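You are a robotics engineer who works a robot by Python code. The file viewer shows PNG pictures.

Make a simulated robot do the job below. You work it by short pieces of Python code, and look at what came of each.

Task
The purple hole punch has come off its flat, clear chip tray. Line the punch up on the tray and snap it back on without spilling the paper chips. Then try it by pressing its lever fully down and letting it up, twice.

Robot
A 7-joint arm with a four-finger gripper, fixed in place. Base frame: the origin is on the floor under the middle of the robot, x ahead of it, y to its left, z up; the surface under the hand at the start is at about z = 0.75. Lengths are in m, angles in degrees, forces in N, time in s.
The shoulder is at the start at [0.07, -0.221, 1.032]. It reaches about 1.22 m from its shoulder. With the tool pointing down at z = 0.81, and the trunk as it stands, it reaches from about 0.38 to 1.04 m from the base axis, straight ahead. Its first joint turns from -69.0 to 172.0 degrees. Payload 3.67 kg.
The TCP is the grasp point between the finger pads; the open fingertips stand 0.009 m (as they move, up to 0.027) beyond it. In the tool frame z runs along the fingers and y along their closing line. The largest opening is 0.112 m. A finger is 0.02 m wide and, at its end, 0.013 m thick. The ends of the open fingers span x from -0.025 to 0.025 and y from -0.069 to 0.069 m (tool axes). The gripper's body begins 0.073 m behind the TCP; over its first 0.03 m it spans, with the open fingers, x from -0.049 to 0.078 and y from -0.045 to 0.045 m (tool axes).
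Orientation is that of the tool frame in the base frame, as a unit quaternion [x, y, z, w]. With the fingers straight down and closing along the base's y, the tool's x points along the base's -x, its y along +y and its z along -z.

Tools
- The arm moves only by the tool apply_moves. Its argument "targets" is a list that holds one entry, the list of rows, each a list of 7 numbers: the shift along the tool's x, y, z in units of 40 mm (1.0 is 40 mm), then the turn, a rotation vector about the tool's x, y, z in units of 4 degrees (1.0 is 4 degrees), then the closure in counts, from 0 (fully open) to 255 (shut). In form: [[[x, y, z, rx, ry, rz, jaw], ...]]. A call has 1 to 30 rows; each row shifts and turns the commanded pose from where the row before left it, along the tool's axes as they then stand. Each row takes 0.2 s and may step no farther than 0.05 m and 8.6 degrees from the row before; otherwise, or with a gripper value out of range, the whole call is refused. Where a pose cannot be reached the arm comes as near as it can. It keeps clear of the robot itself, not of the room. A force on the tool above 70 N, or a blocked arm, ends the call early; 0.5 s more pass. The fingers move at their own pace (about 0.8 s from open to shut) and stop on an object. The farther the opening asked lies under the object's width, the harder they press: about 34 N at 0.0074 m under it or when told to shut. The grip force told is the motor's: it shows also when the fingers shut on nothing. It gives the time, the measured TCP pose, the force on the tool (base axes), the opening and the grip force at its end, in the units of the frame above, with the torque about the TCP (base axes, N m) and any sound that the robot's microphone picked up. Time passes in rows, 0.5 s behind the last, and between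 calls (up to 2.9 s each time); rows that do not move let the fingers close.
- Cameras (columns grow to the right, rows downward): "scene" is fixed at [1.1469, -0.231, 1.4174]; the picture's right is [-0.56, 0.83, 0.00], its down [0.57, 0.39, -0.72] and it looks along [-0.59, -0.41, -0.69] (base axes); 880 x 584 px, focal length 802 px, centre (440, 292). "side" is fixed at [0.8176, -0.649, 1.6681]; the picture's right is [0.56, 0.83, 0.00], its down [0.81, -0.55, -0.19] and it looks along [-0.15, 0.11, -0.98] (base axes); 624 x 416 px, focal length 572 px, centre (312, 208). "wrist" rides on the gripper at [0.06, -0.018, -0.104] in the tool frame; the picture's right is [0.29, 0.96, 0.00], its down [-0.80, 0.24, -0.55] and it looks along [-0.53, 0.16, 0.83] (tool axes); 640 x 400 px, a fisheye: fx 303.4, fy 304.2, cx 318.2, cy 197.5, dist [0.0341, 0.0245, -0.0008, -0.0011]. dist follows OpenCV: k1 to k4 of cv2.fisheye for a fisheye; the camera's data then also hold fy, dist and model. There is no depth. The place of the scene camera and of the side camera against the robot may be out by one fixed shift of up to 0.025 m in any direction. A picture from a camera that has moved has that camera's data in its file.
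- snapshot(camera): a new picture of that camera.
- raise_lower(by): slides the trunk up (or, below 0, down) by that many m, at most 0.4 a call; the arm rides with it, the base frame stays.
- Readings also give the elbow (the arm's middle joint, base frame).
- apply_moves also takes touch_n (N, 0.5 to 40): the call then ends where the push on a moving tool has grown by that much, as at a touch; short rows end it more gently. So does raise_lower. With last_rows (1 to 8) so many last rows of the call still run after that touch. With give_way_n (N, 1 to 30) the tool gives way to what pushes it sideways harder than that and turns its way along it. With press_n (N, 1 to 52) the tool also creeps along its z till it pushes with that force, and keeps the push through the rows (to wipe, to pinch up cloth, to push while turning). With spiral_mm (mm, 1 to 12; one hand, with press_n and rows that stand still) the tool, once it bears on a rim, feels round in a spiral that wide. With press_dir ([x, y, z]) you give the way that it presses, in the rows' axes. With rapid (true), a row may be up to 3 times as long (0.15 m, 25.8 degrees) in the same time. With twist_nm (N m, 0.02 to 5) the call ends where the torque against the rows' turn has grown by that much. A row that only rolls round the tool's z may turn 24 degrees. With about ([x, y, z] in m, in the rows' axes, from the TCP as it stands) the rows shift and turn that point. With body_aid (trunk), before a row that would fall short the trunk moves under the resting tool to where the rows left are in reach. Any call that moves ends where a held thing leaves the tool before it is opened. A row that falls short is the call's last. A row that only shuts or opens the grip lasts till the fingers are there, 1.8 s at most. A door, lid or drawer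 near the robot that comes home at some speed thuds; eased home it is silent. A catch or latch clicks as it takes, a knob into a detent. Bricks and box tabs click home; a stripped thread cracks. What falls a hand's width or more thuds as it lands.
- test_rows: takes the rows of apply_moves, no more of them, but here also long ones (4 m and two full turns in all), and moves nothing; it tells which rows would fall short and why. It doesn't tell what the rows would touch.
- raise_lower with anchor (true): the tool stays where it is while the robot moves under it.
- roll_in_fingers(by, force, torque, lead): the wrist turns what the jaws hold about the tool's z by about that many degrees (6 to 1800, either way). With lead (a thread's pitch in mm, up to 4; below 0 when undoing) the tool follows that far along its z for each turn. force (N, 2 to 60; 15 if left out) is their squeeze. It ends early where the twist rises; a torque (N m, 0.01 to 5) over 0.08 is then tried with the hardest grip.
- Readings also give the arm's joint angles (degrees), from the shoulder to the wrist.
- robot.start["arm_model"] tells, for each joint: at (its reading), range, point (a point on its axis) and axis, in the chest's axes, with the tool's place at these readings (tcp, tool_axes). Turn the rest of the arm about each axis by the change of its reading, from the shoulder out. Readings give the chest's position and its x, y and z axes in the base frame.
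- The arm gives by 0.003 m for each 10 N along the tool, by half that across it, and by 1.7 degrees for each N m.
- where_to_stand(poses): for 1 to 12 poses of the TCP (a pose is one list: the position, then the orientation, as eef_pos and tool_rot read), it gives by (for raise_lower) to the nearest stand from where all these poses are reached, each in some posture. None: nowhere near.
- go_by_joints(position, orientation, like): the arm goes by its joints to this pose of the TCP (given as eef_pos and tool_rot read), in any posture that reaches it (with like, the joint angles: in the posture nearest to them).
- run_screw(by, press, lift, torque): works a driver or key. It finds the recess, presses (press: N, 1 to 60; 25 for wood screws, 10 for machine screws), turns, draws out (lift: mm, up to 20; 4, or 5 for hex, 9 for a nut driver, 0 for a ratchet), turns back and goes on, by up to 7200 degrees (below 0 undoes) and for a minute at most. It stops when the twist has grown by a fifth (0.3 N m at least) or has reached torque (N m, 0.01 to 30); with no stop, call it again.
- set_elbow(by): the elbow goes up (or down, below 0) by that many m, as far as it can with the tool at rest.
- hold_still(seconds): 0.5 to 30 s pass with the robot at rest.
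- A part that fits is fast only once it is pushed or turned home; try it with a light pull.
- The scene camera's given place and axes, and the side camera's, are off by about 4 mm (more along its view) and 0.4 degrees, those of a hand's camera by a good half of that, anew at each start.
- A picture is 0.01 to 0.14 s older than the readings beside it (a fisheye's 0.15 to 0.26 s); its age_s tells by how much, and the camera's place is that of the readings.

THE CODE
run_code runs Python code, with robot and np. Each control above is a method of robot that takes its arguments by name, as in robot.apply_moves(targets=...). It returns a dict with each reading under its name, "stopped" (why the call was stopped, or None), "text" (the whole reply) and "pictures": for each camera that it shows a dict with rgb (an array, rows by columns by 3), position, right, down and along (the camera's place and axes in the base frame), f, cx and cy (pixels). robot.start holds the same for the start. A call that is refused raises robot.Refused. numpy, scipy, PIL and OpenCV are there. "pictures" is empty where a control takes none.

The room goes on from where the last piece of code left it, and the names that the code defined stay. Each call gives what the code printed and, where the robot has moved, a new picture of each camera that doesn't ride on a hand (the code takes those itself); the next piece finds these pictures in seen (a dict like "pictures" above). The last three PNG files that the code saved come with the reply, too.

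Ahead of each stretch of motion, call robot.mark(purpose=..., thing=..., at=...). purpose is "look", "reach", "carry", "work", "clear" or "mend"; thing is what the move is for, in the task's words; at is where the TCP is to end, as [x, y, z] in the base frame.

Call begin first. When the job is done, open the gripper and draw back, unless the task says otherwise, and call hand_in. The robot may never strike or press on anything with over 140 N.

Request:
begin()

```text
The code runs in /workdir/runs/start0.
t: 0.0
eef_pos: [0.4274, -0.5967, 0.9825]
tool_rot: [0.0, 1.0, 0.001, 0.001]
contact_force: [-0.3, -0.1, 0.6]
torque: [0.03, -0.03, 0.0]
grip_width: 0.1121
finger_force: 0.0
joint angles: [165.8, 6.1, -48.7, 122.6, 9.8, -43.8, -55.7]
elbow: [0.2205, -0.3023, 1.526]
trunk travel left (down, up): [-0.48, 0.36]
chest position: [-0.0004, -0.002, 1.0309]
chest axes: [[1.0, 0.0002, -0.0001], [-0.0002, 1.0, 0.0005], [0.0001, -0.0005, 1.0]]
at 0 s; pictures: scene, side
```

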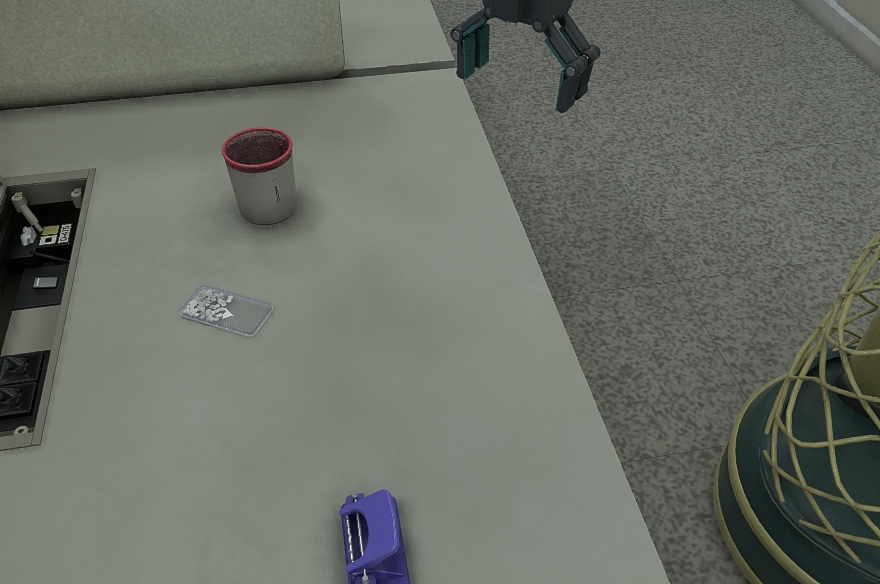

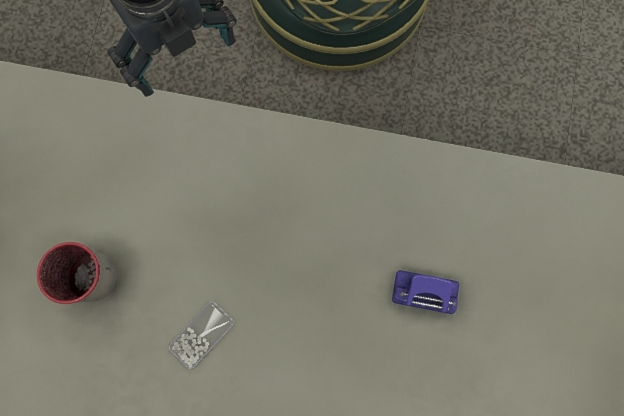

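```python
from PIL import Image
import cv2
print(robot.start.keys())
for k,v in robot.start.items():
    if k not in('pictures',): print(k,v)
P0=robot.start['pictures']
for c,p in P0.items():
    print(c,{k:v for k,v in p.items() if k!='rgb'})
def crop(p,box,s,name):
    im=Image.fromarray(p['rgb'] if isinstance(p,dict) else p).crop(box)
    im=im.resize((im.width*s,im.height*s),Image.BICUBIC)
    if name: im.save(name)
    return im
w=robot.snapshot(camera='wrist')
print(w['text'])
W0=w['pictures']['wrist']
print({k:v for k,v in W0.items() if k!='rgb'})
crop(W0,(0,0,640,400),2,'w.png')
a=crop(P0['side'],(380,250,480,330),8,None); b=crop(P0['side'],(150,290,250,380),8,None)
m=Image.new('RGB',(1600,720)); m.paste(a,(0,0)); m.paste(b,(800,0)); m.save('a.png')
a=crop(P0['scene'],(320,480,430,584),7,None); b=crop(P0['scene'],(170,270,285,350),7,None)
m=Image.new('RGB',(1600,730)); m.paste(a,(0,0)); m.paste(b,(790,0)); m.save('b.png')
```

```text
dict_keys(['stopped', 'text', 't', 'eef_pos', 'tool_rot', 'contact_force', 'torque', 'grip_width', 'finger_force', 'joint angles', 'elbow', 'trunk travel left (down, up)', 'chest position', 'chest axes', 'pictures', 'arm_model'])
stopped None
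text t: 0.0
eef_pos: [0.4274, -0.5967, 0.9825]
tool_rot: [0.0, 1.0, 0.001, 0.001]
contact_force: [-0.3, -0.1, 0.6]
torque: [0.03, -0.03, 0.0]
grip_width: 0.1121
finger_force: 0.0
joint angles: [165.8, 6.1, -48.7, 122.6, 9.8, -43.8, -55.7]
elbow: [0.2205, -0.3023, 1.526]
trunk travel left (down, up): [-0.48, 0.36]
chest position: [-0.0004, -0.002, 1.0309]
chest axes: [[1.0, 0.0002, -0.0001], [-0.0002, 1.0, 0.0005], [0.0001, -0.0005, 1.0]]
t 0.0
eef_pos [0.4274, -0.5967, 0.9825]
tool_rot [0.0, 1.0, 0.001, 0.001]
contact_force [-0.3, -0.1, 0.6]
torque [0.03, -0.03, 0.0]
grip_width 0.1121
finger_force 0.0
joint angles [165.8, 6.1, -48.7, 122.6, 9.8, -43.8, -55.7]
elbow [0.2205, -0.3023, 1.526]
trunk travel left (down, up) [-0.48, 0.36]
chest position [-0.0004, -0.002, 1.0309]
chest axes [[1.0, 0.0002, -0.0001], [-0.0002, 1.0, 0.0005], [0.0001, -0.0005, 1.0]]
arm_model {'at': [165.78, 6.07, -48.73, 122.62, 9.78, -43.83, -55.7], 'range': [[-66.0, 170.0], [-23.0, 147.0], [-147.0, 147.0], [2.0, 144.0], [-164.0, 164.0], [-115.0, 115.0], [-172.0, 172.0]], 'point': [[0.0699, -0.1357, 0.0002], [0.0699, -0.221, 0.0002], [0.108, -0.2374, 0.1506], [0.2195, -0.3031, 0.4928], [0.2992, -0.4091, 0.407], [0.4267, -0.596, 0.1718], [0.4268, -0.5961, 0.1168]], 'axis': [[0.0, -1.0, 0.0005], [0.9694, -0.0001, -0.2455], [0.2441, -0.1053, 0.964], [0.7457, 0.6559, -0.1172], [0.3906, -0.5728, -0.7207], [-0.8266, -0.5628, -0.0006], [0.0011, -0.0006, -1.0]], 'slides': [False, False, False, False, False, False, False], 'tcp': [0.427, -0.5962, -0.0497], 'tool_axes': [[-1.0, 0.0009, -0.0011], [0.0009, 1.0, -0.0006], [0.0011, -0.0006, -1.0]]}
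scene {'position': array([ 1.1469, -0.231 ,  1.4174]), 'right': array([-0.564 ,  0.8258,  0.    ]), 'down': array([ 0.5737,  0.3918, -0.7193]), 'along': array([-0.594 , -0.4057, -0.6947]), 'f': 802.3, 'cx': 440.0, 'cy': 292.0, 'age_s': 0.082}
wrist {'position': array([ 0.3666, -0.6157,  1.0857]), 'right': array([-2.875e-01,  9.578e-01,  2.000e-04]), 'down': array([0.7977, 0.2393, 0.5536]), 'along': array([ 0.5302,  0.1594, -0.8328]), 'f': 303.4, 'cx': 318.2, 'cy': 197.5, 'fy': 304.2, 'dist': array([ 0.0341,  0.0245, -0.0008, -0.0011]), 'model': 'fisheye', 'age_s': 0.202}
side {'position': array([ 0.8176, -0.649 ,  1.6681]), 'right': array([0.5646, 0.8254, 0.    ]), 'down': array([ 0.8108, -0.5546, -0.1869]), 'along': array([-0.1543,  0.1055, -0.9824]), 'f': 571.5, 'cx': 312.0, 'cy': 208.0, 'age_s': 0.096}
taken
{'position': array([ 0.3666, -0.6157,  1.0857]), 'right': array([-2.875e-01,  9.578e-01,  2.000e-04]), 'down': array([0.7977, 0.2393, 0.5536]), 'along': array([ 0.5302,  0.1594, -0.8328]), 'f': 303.4, 'cx': 318.2, 'cy': 197.5, 'fy': 304.2, 'dist': array([ 0.0341,  0.0245, -0.0008, -0.0011]), 'model': 'fisheye', 'age_s': 0.202}
at 0 s; pictures: w.png, a.png, b.png
```

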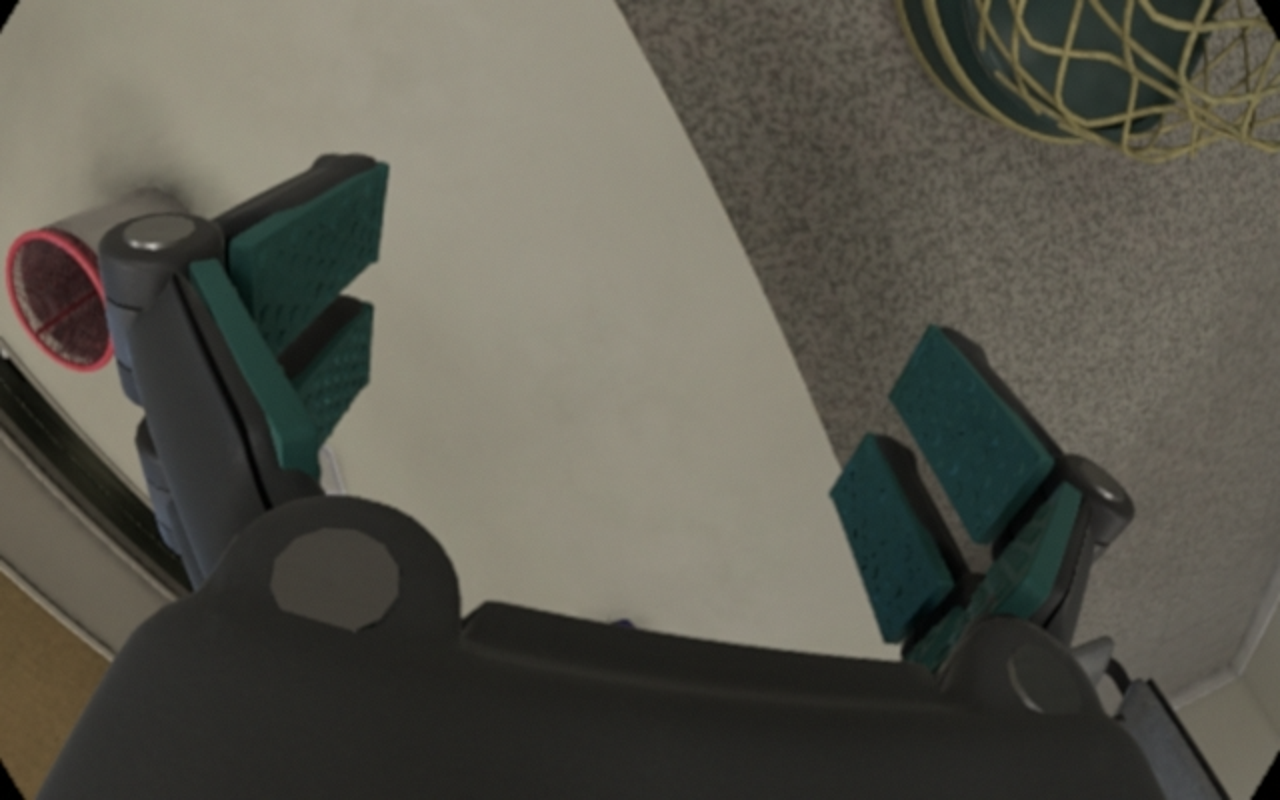

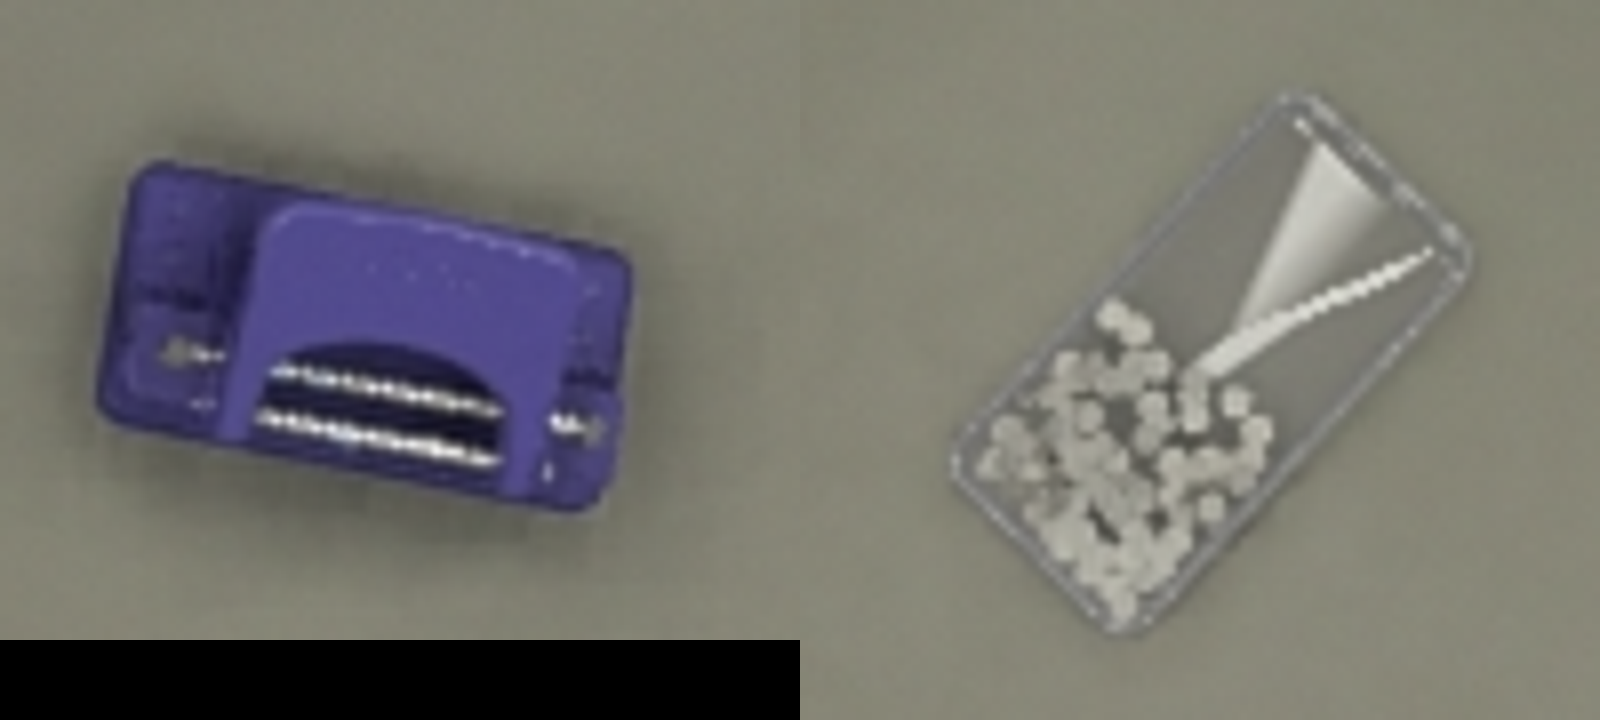

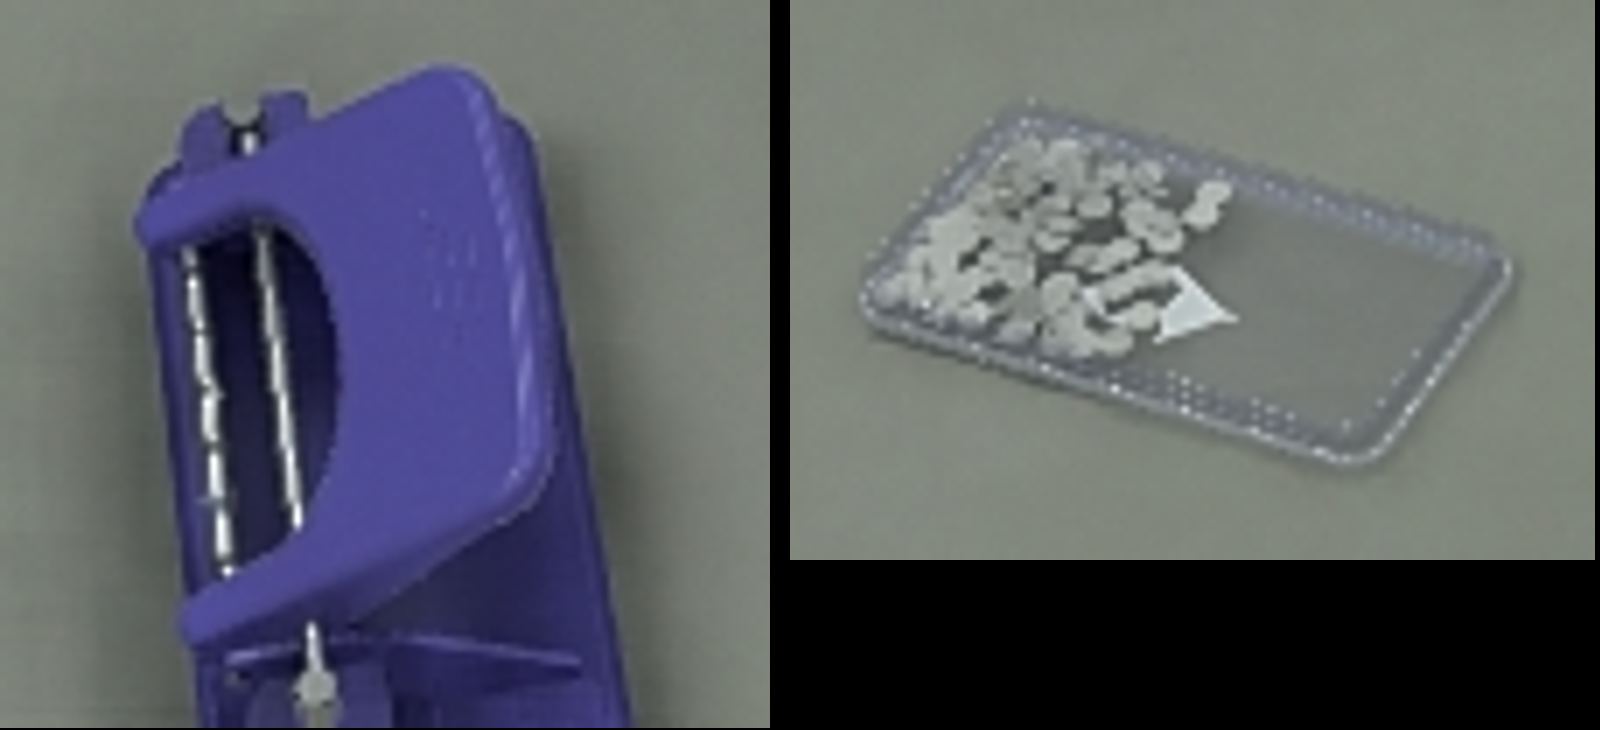

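```python
from scipy.spatial.transform import Rotation as Rot
from scipy.optimize import least_squares
def ray(p,u,v):
    if p.get('model')=='fisheye':
        K=np.array([[p['f'],0,p['cx']],[0,p['fy'],p['cy']],[0,0,1]])
        x=(u-p['cx'])/p['f']; y=(v-p['cy'])/p['fy']; td=np.hypot(x,y); t=td; k=p['dist']
        for i in range(20):
            t=t-(t*(1+k[0]*t**2+k[1]*t**4+k[2]*t**6+k[3]*t**8)-td)/(1+3*k[0]*t**2+5*k[1]*t**4+7*k[2]*t**6+9*k[3]*t**8)
        s=np.sin(t)/max(td,1e-9)
        d=p['right']*x*s+p['down']*y*s+p['along']*np.cos(t)
    else:
        d=p['right']*(u-p['cx'])/p['f']+p['down']*(v-p['cy'])/p['f']+p['along']
    return d/np.linalg.norm(d)
def onz(p,u,v,z):
    d=ray(p,u,v); return p['position']+d*(z-p['position'][2])/d[2]
def proj(p,X):
    X=np.atleast_2d(X)-p['position']
    x=X@p['right'];y=X@p['down'];z=X@p['along']
    if p.get('model')=='fisheye':
        r=np.hypot(x,y); t=np.arctan2(r,z); k=p['dist']
        td=t*(1+k[0]*t**2+k[1]*t**4+k[2]*t**6+k[3]*t**8)
        return np.c_[p['cx']+p['f']*td*x/r,p['cy']+p['fy']*td*y/r]
    return np.c_[p['cx']+p['f']*x/z,p['cy']+p['f']*y/z]
def tri(obs):
    A=np.zeros((3,3));b=np.zeros(3)
    for p,u,v in obs:
        d=ray(p,u,v);M=np.eye(3)-np.outer(d,d);A+=M;b+=M@p['position']
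    X=np.linalg.solve(A,b)
    return X,[np.round(proj(p,X)[0]-[u,v],1) for p,u,v in obs]
def avg(cam,n=8):
    ps=[robot.snapshot(camera=cam)['pictures'][cam] for i in range(n)]
    p=dict(ps[-1]); p['rgb']=np.clip(np.mean([q['rgb'].astype(float) for q in ps],0)+.5,0,255).astype(np.uint8); return p
np.set_printoptions(precision=4,suppress=True)
S0=avg('side');C0=avg('scene')
# tray corners
ts=[(1292,75),(1487,255),(1125,652),(935,465)]
ts=[(150+(u-800)/8,290+v/8) for u,v in ts]
tc=[(1527,245),(1365,478),(845,315),(1020,90)]
tc=[(170+(u-790)/7,270+v/7) for u,v in tc]
for a,b in zip(ts,tc):
    print(onz(S0,*a,0.755),onz(C0,*b,0.755),tri([(S0,*a),(C0,*b)]))
for u,v in [(130,150),(642,245),(612,522),(90,425)]:
    print(onz(S0,380+u/8,250+v/8,0.76))
a=crop(S0,(380,250,480,330),8,None); b=crop(S0,(150,290,250,380),8,None)
m=Image.new('RGB',(1600,720)); m.paste(a,(0,0)); m.paste(b,(800,0)); m.save('a.png')
a=crop(C0,(320,480,430,584),7,None); b=crop(C0,(170,270,285,350),7,None)
m=Image.new('RGB',(1600,730)); m.paste(a,(0,0)); m.paste(b,(790,0)); m.save('b.png')
a=crop(C0,(430,0,630,130),4,None); b=crop(S0,(90,0,250,110),5,None)
m=Image.new('RGB',(1600,560)); m.paste(a,(0,0)); m.paste(b,(800,0)); m.save('c.png')
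```

```text
[ 0.7058 -0.7647  0.755 ] [ 0.7072 -0.7645  0.755 ] (array([ 0.706 , -0.7652,  0.7538]), [array([-0.1,  0.3]), array([ 0.4, -0.1])])
[ 0.7568 -0.7519  0.755 ] [ 0.761  -0.7497  0.755 ] (array([ 0.7572, -0.7531,  0.7498]), [array([-0.1,  0.6]), array([ 0.9, -0.2])])
[ 0.7804 -0.8504  0.755 ] [ 0.7827 -0.8461  0.755 ] (array([ 0.7799, -0.8514,  0.7495]), [array([-0. , -0.2]), array([-0.3,  0. ])])
[ 0.7298 -0.8622  0.755 ] [ 0.7283 -0.8623  0.755 ] (array([ 0.7294, -0.8616,  0.7561]), [array([ 0. , -0.4]), array([-0.5,  0.1])])
[ 0.8313 -0.4966  0.76  ]
[ 0.9035 -0.4241  0.76  ]
[ 0.9431 -0.4615  0.76  ]
[ 0.8704 -0.5346  0.76  ]
at 0 s; pictures: a.png, b.png, c.png
```

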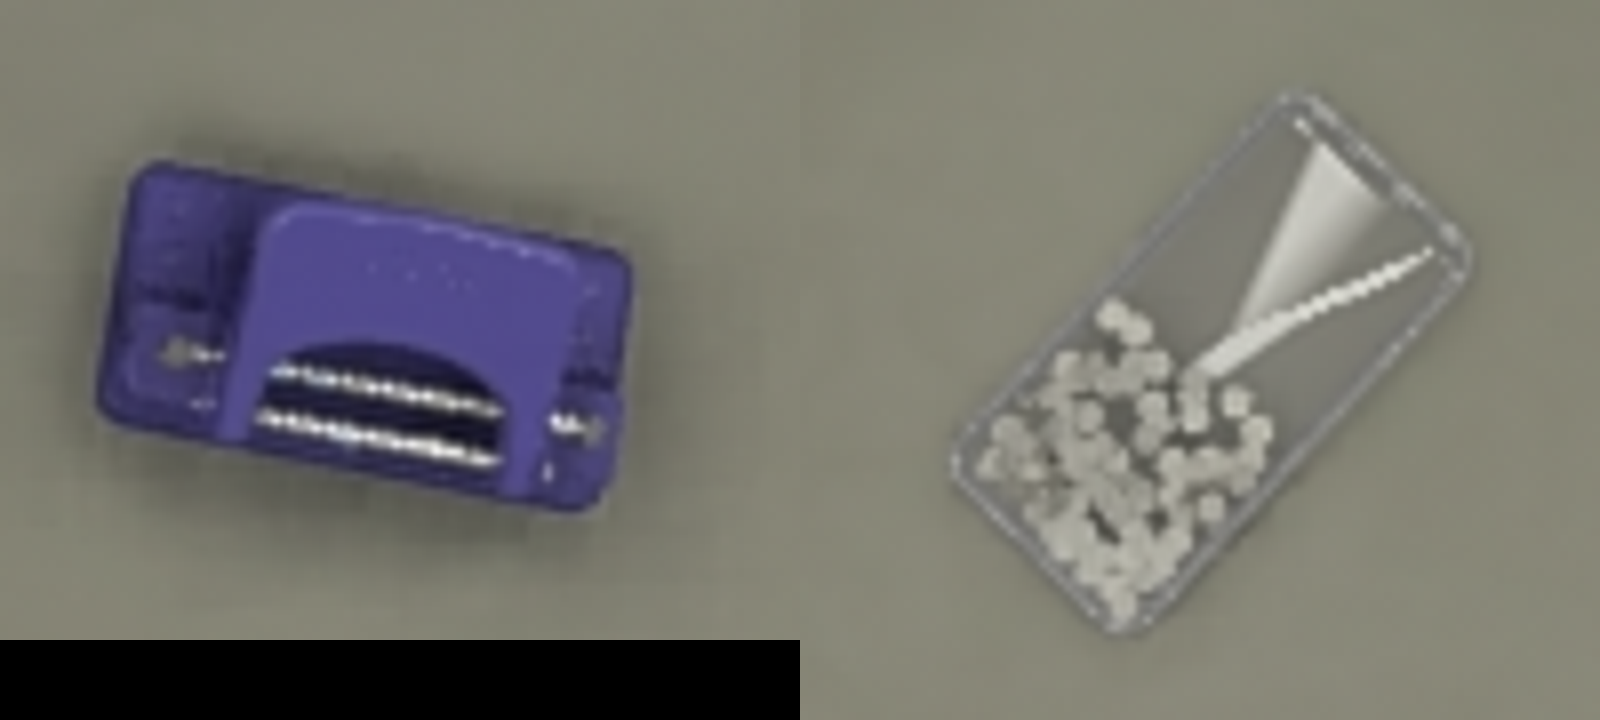

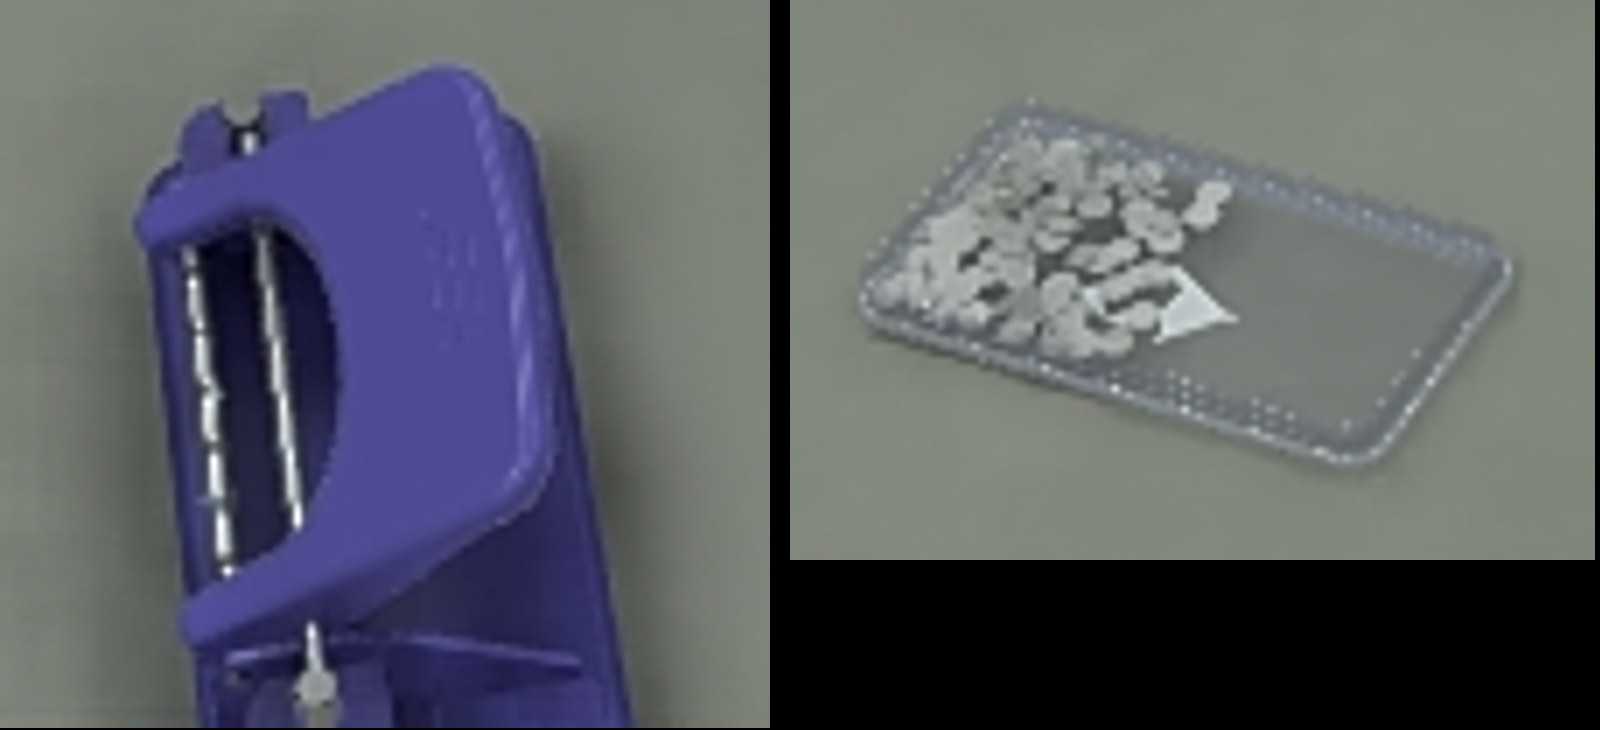

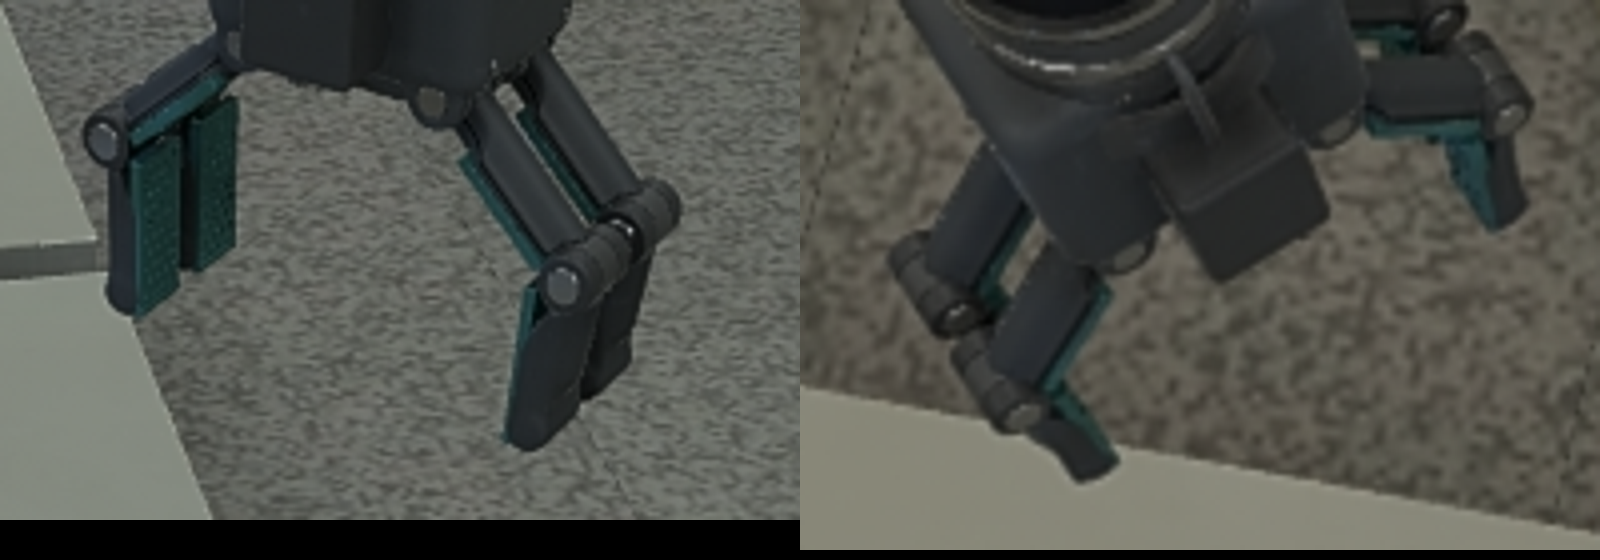

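```python
def sp(u,v): return (S0,380+u/8,250+v/8)
def cp(u,v): return (C0,320+u/7,480+v/7)
c=np.array([0.887,-0.479,0]); a=np.radians(45.2); L=np.array([np.cos(a),np.sin(a),0]); Wd=np.array([-L[1],L[0],0])
for n,s,q in [('levA',(283,208),(455,72)),('levB',(578,258),(535,480)),('legA',(228,440),(142,225)),('legB',(515,492),(188,625)),('pinA',(175,350),(240,108)),('pinB',(590,430),(317,685)),('arc',(395,345),(340,380)),('basecorner',(140,168),(520,125))]:
    X,r=tri([sp(*s),cp(*q)]); print(n,X,np.round([(X-c)@L,(X-c)@Wd],4),r)
R0=Rot.from_quat(robot.start['tool_rot']); p0=np.array(robot.start['eef_pos'])
for x in(-.025,.025):
  for y in(-.056,.056):
    X=p0+R0.apply([x,y,.009]); print(x,y,X,(proj(C0,X)-[430,0])*4,(proj(S0,X)-[90,0])*5+[800,0],proj(W0,X)*2)
print(tri([(C0,430+138/4,316/4),(S0,90+319/5,460/5)]))
print(tri([(C0,430+503/4,440/4),(S0,90+692/5,230/5)]))
```

```text
levA [ 0.8561 -0.4872  0.805 ] [-0.0276  0.0161] [array([-0.1,  0.4]), array([ 0.7, -0.2])]
levB [ 0.8947 -0.4466  0.804 ] [0.0284 0.0174] [array([-0. ,  0.2]), array([ 0.3, -0.1])]
legA [ 0.886  -0.517   0.7816] [-0.0276 -0.0261] [array([-0. , -0.3]), array([-0.5,  0.1])]
legB [ 0.9248 -0.4777  0.7823] [ 0.0276 -0.0259] [array([-0. , -0.2]), array([-0.4,  0.1])]
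pinA [ 0.8667 -0.5159  0.7842] [-0.0405 -0.0116] [array([-0. , -0.1]), array([-0.1, -0. ])]
pinB [ 0.9231 -0.4594  0.785 ] [ 0.0394 -0.0118] [array([-0. , -0.3]), array([-0.6,  0.1])]
arc [ 0.8898 -0.481   0.7852] [ 0.0006 -0.0034] [array([-0. ,  0.2]), array([ 0.3, -0.1])]
basecorner [ 0.8352 -0.4962  0.7559] [-0.0487  0.0247] [array([-0. , -0.2]), array([-0.3,  0.1])]
-0.025 -0.056 [ 0.4524 -0.6527  0.9734] [[196.3655 289.0957]] [[1100.3407  404.507 ]] [[377.21  384.016]]
-0.025 0.056 [ 0.4524 -0.5407  0.9737] [[555.4602 407.5167]] [[1465.0769  177.5111]] [[819.6632 490.0134]]
0.025 -0.056 [ 0.4024 -0.6527  0.9733] [[289.4939 217.8643]] [[1000.716   255.9904]] [[398.2832 173.2719]]
0.025 0.056 [ 0.4024 -0.5407  0.9736] [[641.234  328.5552]] [[1363.2161   33.6075]] [[916.5015 324.0013]]
(array([ 0.4694, -0.6583,  0.9722]), [array([ 2. , -0.8]), array([-0.3,  1.8])])
(array([ 0.47  , -0.5444,  0.9725]), [array([ 1.9, -0.9]), array([-0.4,  1.7])])
at 0 s; pictures: none, as the robot has not moved
```

```python
def Rdown(yaw):  # yaw: heading of tool x in the base frame
    a=np.radians(yaw); x=np.array([np.cos(a),np.sin(a),0]); z=np.array([0,0,-1.]); return Rot.from_matrix(np.c_[x,np.cross(z,x),z])
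def rows_from(p,R,poses,jaws):
    rows=[]
    for (q,Q),j in zip(poses,jaws):
        d=R.inv().apply(q-p)/0.04; r=np.degrees((R.inv()*Q).as_rotvec())/4
        rows.append([*map(float,d),*map(float,r),float(j)]); p,R=q,Q
    return rows
def path(p,R,q,Q,n,via=None,ease=True):
    out=[]; rv=(R.inv()*Q).as_rotvec()
    for i in range(1,n+1):
        t=i/n; s=(0.5*t+0.5*(3*t*t-2*t**3)) if ease else t
        pts=[p]+([] if via is None else [np.array(v) for v in via])+[np.array(q)]
        while len(pts)>1: pts=[a*(1-s)+b*s for a,b in zip(pts[:-1],pts[1:])]
        out.append((pts[0],R*Rot.from_rotvec(rv*s)))
    return out
def pose(r): return np.array(r['eef_pos']),Rot.from_quat(r['tool_rot'])
def yaw_of(R): x=R.apply([1,0,0]); return np.degrees(np.arctan2(x[1],x[0]))%360
ps=[(np.array([0.80,-0.515,0.875]),Rdown(225)),(np.array([0.87,-0.474,0.84]),Rdown(225)),(np.array([0.87,-0.474,0.775]),Rdown(225)),(np.array([0.87,-0.474,0.84]),Rdown(225)),(np.array([0.726,-0.80,0.83]),Rdown(283.7)),(np.array([0.726,-0.80,0.775]),Rdown(283.7))]
print(robot.test_rows(targets=[rows_from(p0,R0,ps,[0]*6)])['text'])
print(onz(S0,95,278,.75),onz(S0,69,273,.85))
```

```text
every row is in reach
[ 0.5716 -0.9009  0.75  ] [ 0.5713 -0.9005  0.85  ]
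at 0 s; pictures: scene, side
```

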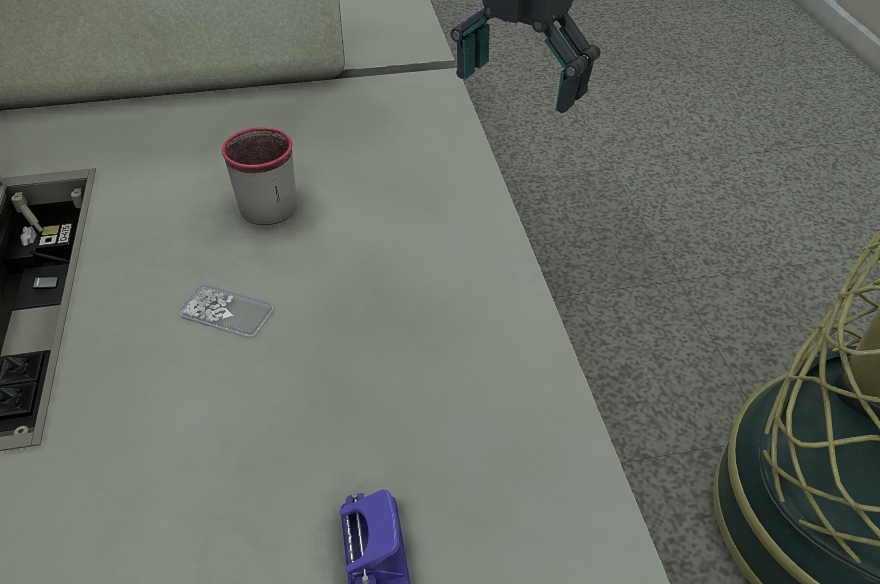

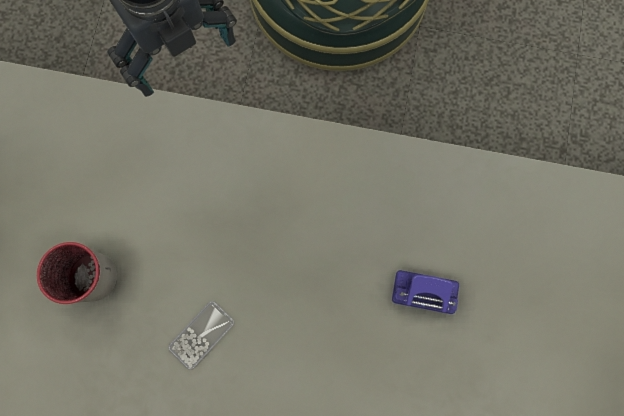

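```python
cmd=[p0.copy(),R0,0.]
def go(q,Q,n,jaw=None,via=None,ease=True,**kw):
    p,R,j0=cmd
    if jaw is None: jaw=j0
    ps=path(p,R,np.array(q,float),Q,n,via,ease)
    r=robot.apply_moves(targets=[rows_from(p,R,ps,[jaw]*n)],**kw)
    if r['stopped']: cmd[:]=[*pose(r),jaw]
    else: cmd[:]=[np.array(q,float),Q,jaw]
    print(r['text']); pm,Rm=pose(r); print('err mm',(pm-np.array(q))*1000,'rot err',np.degrees((Rm*Q.inv()).as_rotvec()))
    return r
robot.mark(purpose='reach',thing='purple hole punch',at=[0.87,-0.474,0.777])
r1=go([0.815,-0.497,0.862],Rdown(225),14,jaw=70,via=[[0.65,-0.55,0.93]])
print(r1['pictures'].keys())
W1=avg('wrist',6); S1=avg('side',4); C1=avg('scene',4)
crop(W1,(0,0,640,400),2,'w.png')
```

```text
t: 3.5
eef_pos: [0.8148, -0.4974, 0.8601]
tool_rot: [-0.381, 0.925, 0.0, -0.001]
contact_force: [0.2, -0.1, 0.4]
torque: [-0.01, 0.03, -0.01]
grip_width: 0.0808
finger_force: 0.0
joint angles: [134.4, 11.5, -18.0, 83.4, 6.5, -50.3, -69.7]
elbow: [0.4579, -0.3366, 1.363]
joints allow a turn about the tool's z of: [280.0, -140.0]
trunk travel left (down, up): [-0.48, 0.36]
chest position: [-0.0005, -0.0017, 1.0309]
chest axes: [[1.0, 0.0, 0.0], [0.0, 1.0, 0.0002], [0.0, -0.0002, 1.0]]
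err mm [-0.2 -0.4 -1.9] rot err [-0.0438  0.1058 -0.2273]
dict_keys([])
at 3 s; pictures: scene, side, w.png
```

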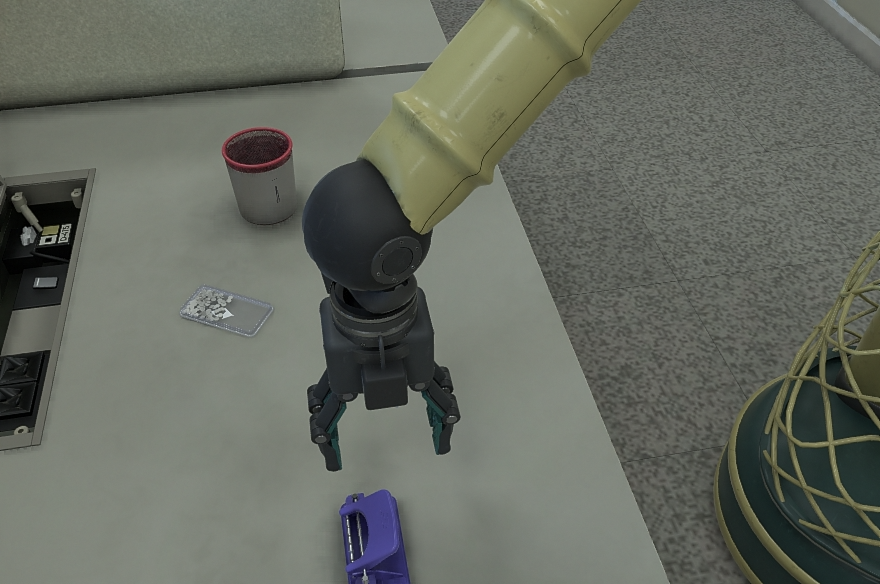

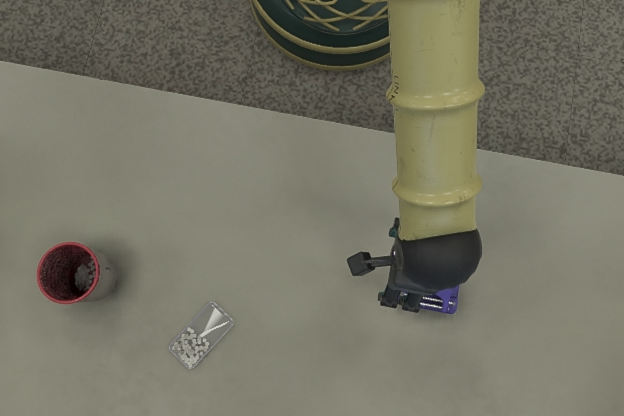

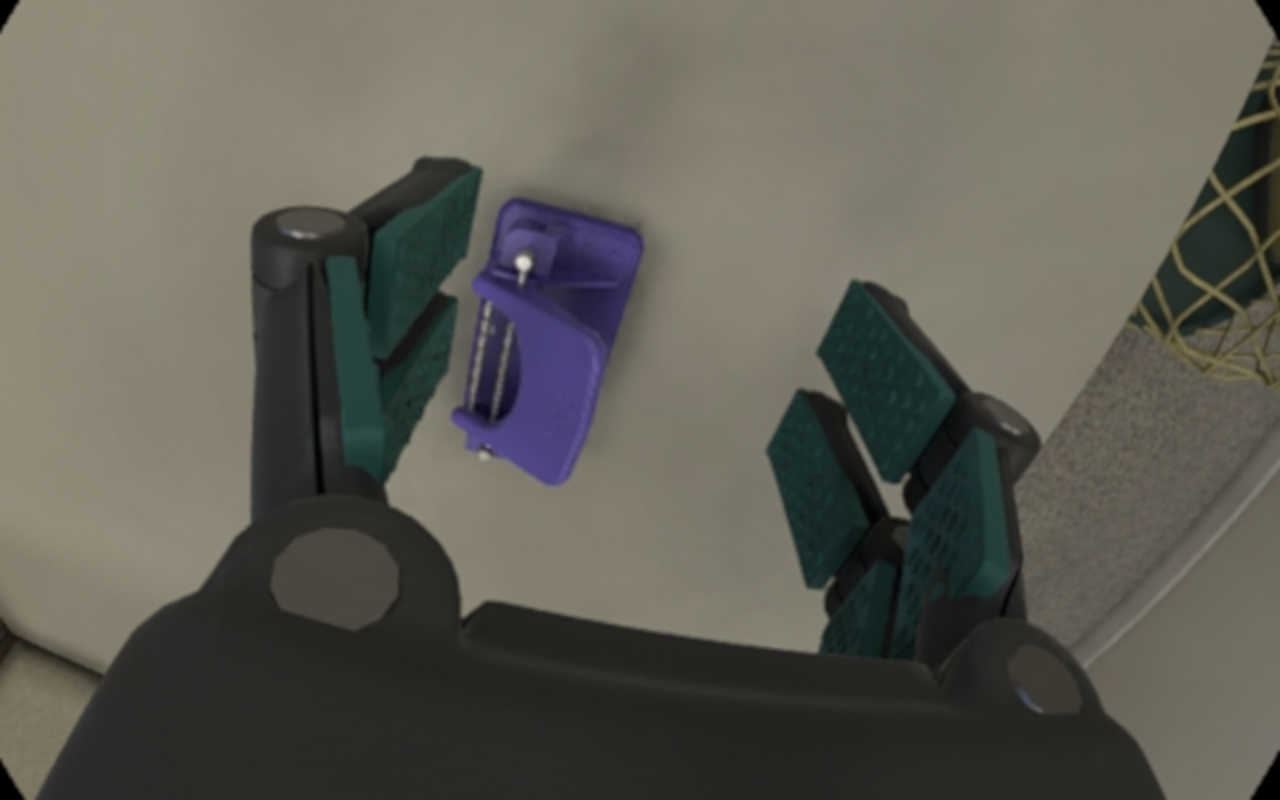

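```python
def gam(p,g=0.6):
    q=dict(p); q['rgb']=(255*(p['rgb']/255.)**g).astype(np.uint8); return q
crop(gam(W1,.7),(205,85,345,255),7,'w.png')
crop(gam(C1),(295,360,475,510),7,'c.png')
print(W1['position'])
```

```text
[ 0.7846 -0.5529  0.9662]
at 3 s; pictures: w.png, c.png
```

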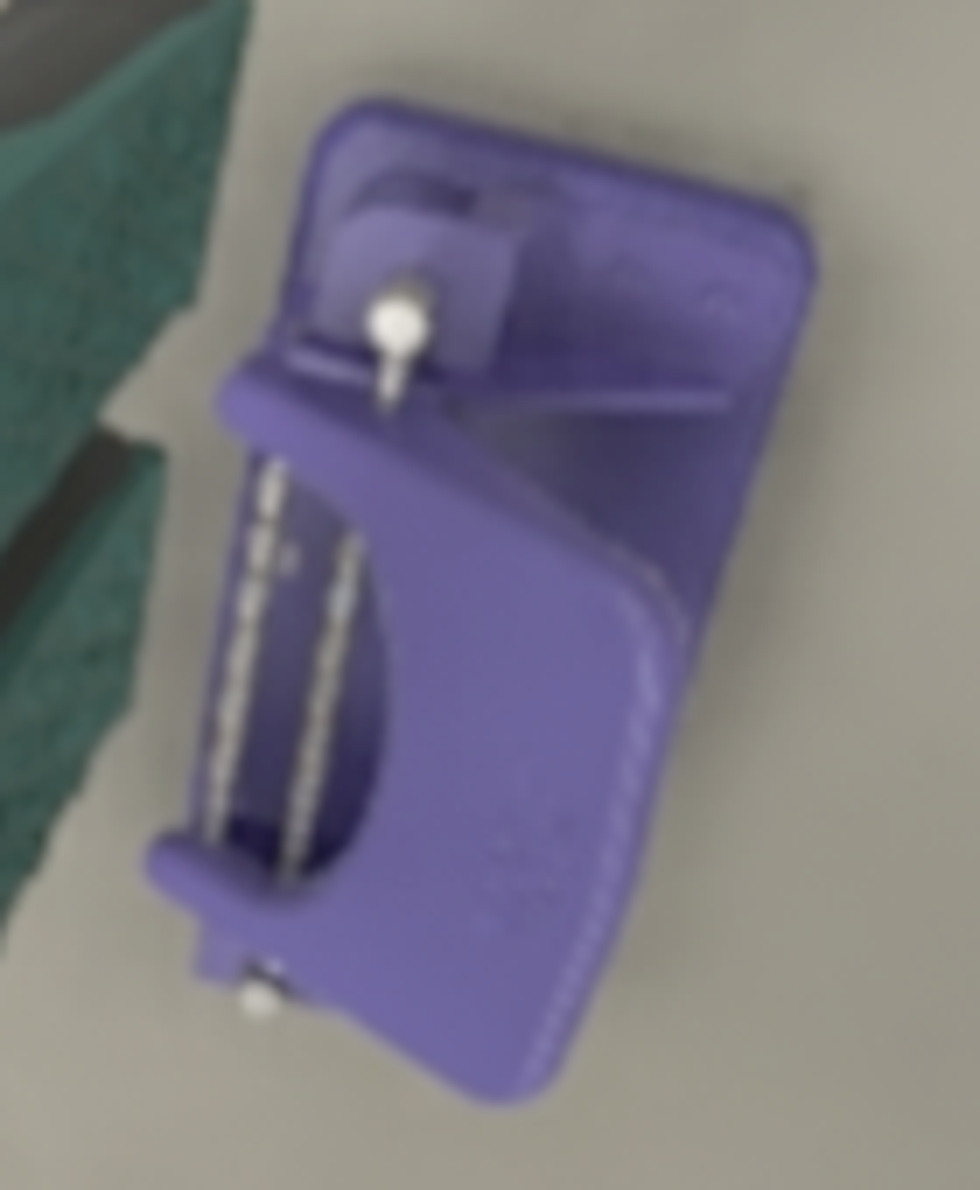

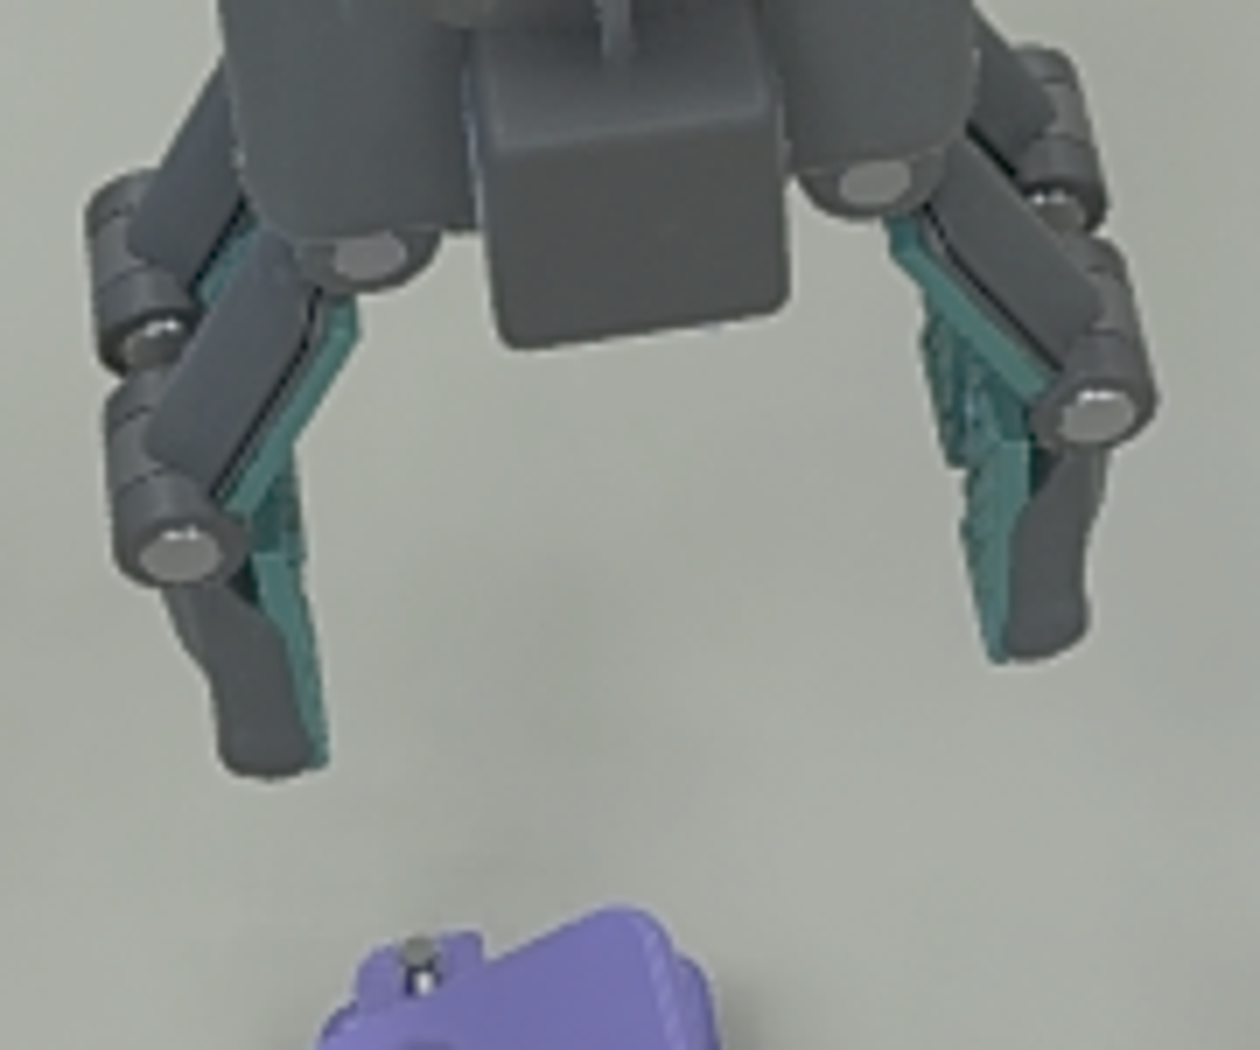

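```python
def wp(u,v): return (W1,205+u/7,85+v/7)
for z in (0.78,0.785,0.79):
    A=onz(*wp(398,325),z);B=onz(*wp(259,997),z); print(z,A,B,np.linalg.norm(A-B),np.degrees(np.arctan2(*(B-A)[1::-1])),(A+B)/2+0.0117*Wd)
for z in (0.75,0.755):
  for u,v in [(420,100),(760,198),(805,320),(700,620),(305,180),(200,780)]:
    X=onz(*wp(u,v),z); print(z,X,(X-[.87,-.474,0])@L,(X-[.87,-.474,0])@Wd)
p1,R1=pose(r1)
def toolcam(W,r):
    p,R=pose(r); q=dict(W)
    q['position']=R.inv().apply(W['position']-p)
    for k in('right','down','along'): q[k]=R.inv().apply(W[k])
    return q
T1=toolcam(W1,r1);T0=toolcam(W0,robot.start)
print(T1['position'],T0['position'],T1['right'],T0['right'],T1['along'],T0['along'])
def onx(p,u,v,x):
    d=ray(p,u,v); return p['position']+d*(x-p['position'][0])/d[0]
for T,pts in [(T0,[(388,165,.025),(932,325,.025),(370,380,-.025),(830,492,-.025),(378,259,.005),(889,397,.005),(373,306,-.005),(868,435,-.005)]),(T1,[(482,169,.025),(855,281,.025),(447,370,-.025),(767,451,-.025),(467,256,.005),(817,352,.005),(458,299,-.005),(800,390,-.005)])]:
    for u,v,x in pts: print(onx(T,u/2,v/2,x))
    print()
```

```text
0.78 [ 0.8509 -0.5076  0.78  ] [ 0.9108 -0.448   0.78  ] 0.08442570762371446 44.88411254574124 [ 0.8725 -0.4695  0.78  ]
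0.785 [ 0.8492 -0.5088  0.785 ] [ 0.9074 -0.4508  0.785 ] 0.08215863706453849 44.88411254574121 [ 0.87   -0.4716  0.785 ]
0.79 [ 0.8474 -0.51    0.79  ] [ 0.904  -0.4536  0.79  ] 0.07989156650536251 44.88411254574117 [ 0.8674 -0.4736  0.79  ]
0.75 [ 0.8459 -0.5204  0.75  ] -0.049941500237835085 -0.015627309792589805
0.75 [ 0.8202 -0.4937  0.75  ] -0.0490529577813329 0.021477315635511612
0.75 [ 0.8226 -0.4792  0.75  ] -0.03714179200670831 0.02997186395215296
0.75 [ 0.8508 -0.4524  0.75  ] 0.001843485781661245 0.02886756022171668
0.75 [ 0.8613 -0.5193  0.75  ] -0.03825053486595577 -0.025776770609676303
0.75 [ 0.9169 -0.4628  0.75  ] 0.040987656524709565 -0.02537875154856553
0.755 [ 0.8445 -0.5212  0.755 ] -0.05147293854509196 -0.015150228119909825
0.755 [ 0.8194 -0.495   0.755 ] -0.05060494517407775 0.021096288487005115
0.755 [ 0.8217 -0.4809  0.755 ] -0.0389692457679691 0.029394385639986878
0.755 [ 0.8493 -0.4547  0.755 ] -0.0008855701486182679 0.02831562084873745
0.755 [ 0.8596 -0.5201  0.755 ] -0.04005234702547615 -0.025064965051309816
0.755 [ 0.9138 -0.4649  0.755 ] 0.03735332375023378 -0.024676150871353338
[ 0.0607 -0.018  -0.106 ] [ 0.0606 -0.0188 -0.1034] [0.2906 0.9568 0.0005] [0.2875 0.9578 0.0011] [-0.5298  0.1606  0.8327] [-0.5285  0.1577  0.8342]
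[ 0.025  -0.0597  0.0129]
[0.025  0.0621 0.0123]
[-0.025  -0.0581  0.0098]
[-0.025   0.0592  0.0091]
[ 0.005  -0.0589  0.0113]
[0.005  0.0607 0.0109]
[-0.005  -0.0583  0.009 ]
[-0.005   0.0592  0.0081]

[ 0.025  -0.0417  0.022 ]
[0.025  0.0466 0.0221]
[-0.025  -0.0409  0.0185]
[-0.025   0.0442  0.0178]
[ 0.005  -0.041   0.0205]
[0.005  0.0454 0.0211]
[-0.005  -0.0409  0.0183]
[-0.005   0.0446  0.0182]
at 3 s; pictures: none, as the robot has not moved
```

```python
robot.mark(purpose='reach',thing='purple hole punch',at=[0.869,-0.4725,0.777])
r2=go([0.869,-0.4725,0.815],Rdown(225),6,via=[[0.865,-0.474,0.85]])
W2=avg('wrist',6); C2=avg('scene',4)
print(robot.snapshot(camera='wrist').keys())
T2=toolcam(W2,r2);print(T2['position'],T2['right'],T2['along'])
crop(gam(W2,.7),(180,0,430,250),5,'w.png')
crop(gam(C2),(295,464,475,584),7,'c.png')
```

```text
t: 5.2
eef_pos: [0.8675, -0.4746, 0.8128]
tool_rot: [-0.381, 0.925, 0.0, -0.001]
contact_force: [0.2, 0.5, 0.9]
torque: [0.02, -0.01, -0.04]
grip_width: 0.0808
finger_force: 0.0
joint angles: [126.6, 10.4, -15.7, 75.2, 8.4, -51.3, -67.6]
elbow: [0.5004, -0.3254, 1.3081]
joints allow a turn about the tool's z of: [270.0, -140.0]
trunk travel left (down, up): [-0.48, 0.36]
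chest position: [-0.0003, -0.002, 1.0309]
chest axes: [[1.0, 0.0, -0.0002], [0.0, 1.0, 0.0004], [0.0002, -0.0004, 1.0]]
err mm [-1.5 -2.1 -2.2] rot err [-0.0438  0.1058 -0.2273]
dict_keys(['stopped', 'text', 'taken', 'pictures'])
[ 0.0588 -0.0188 -0.1041] [ 0.2874  0.9578 -0.0008] [-0.5328  0.1607  0.8309]
at 5 s; pictures: scene, side, w.png, c.png
```

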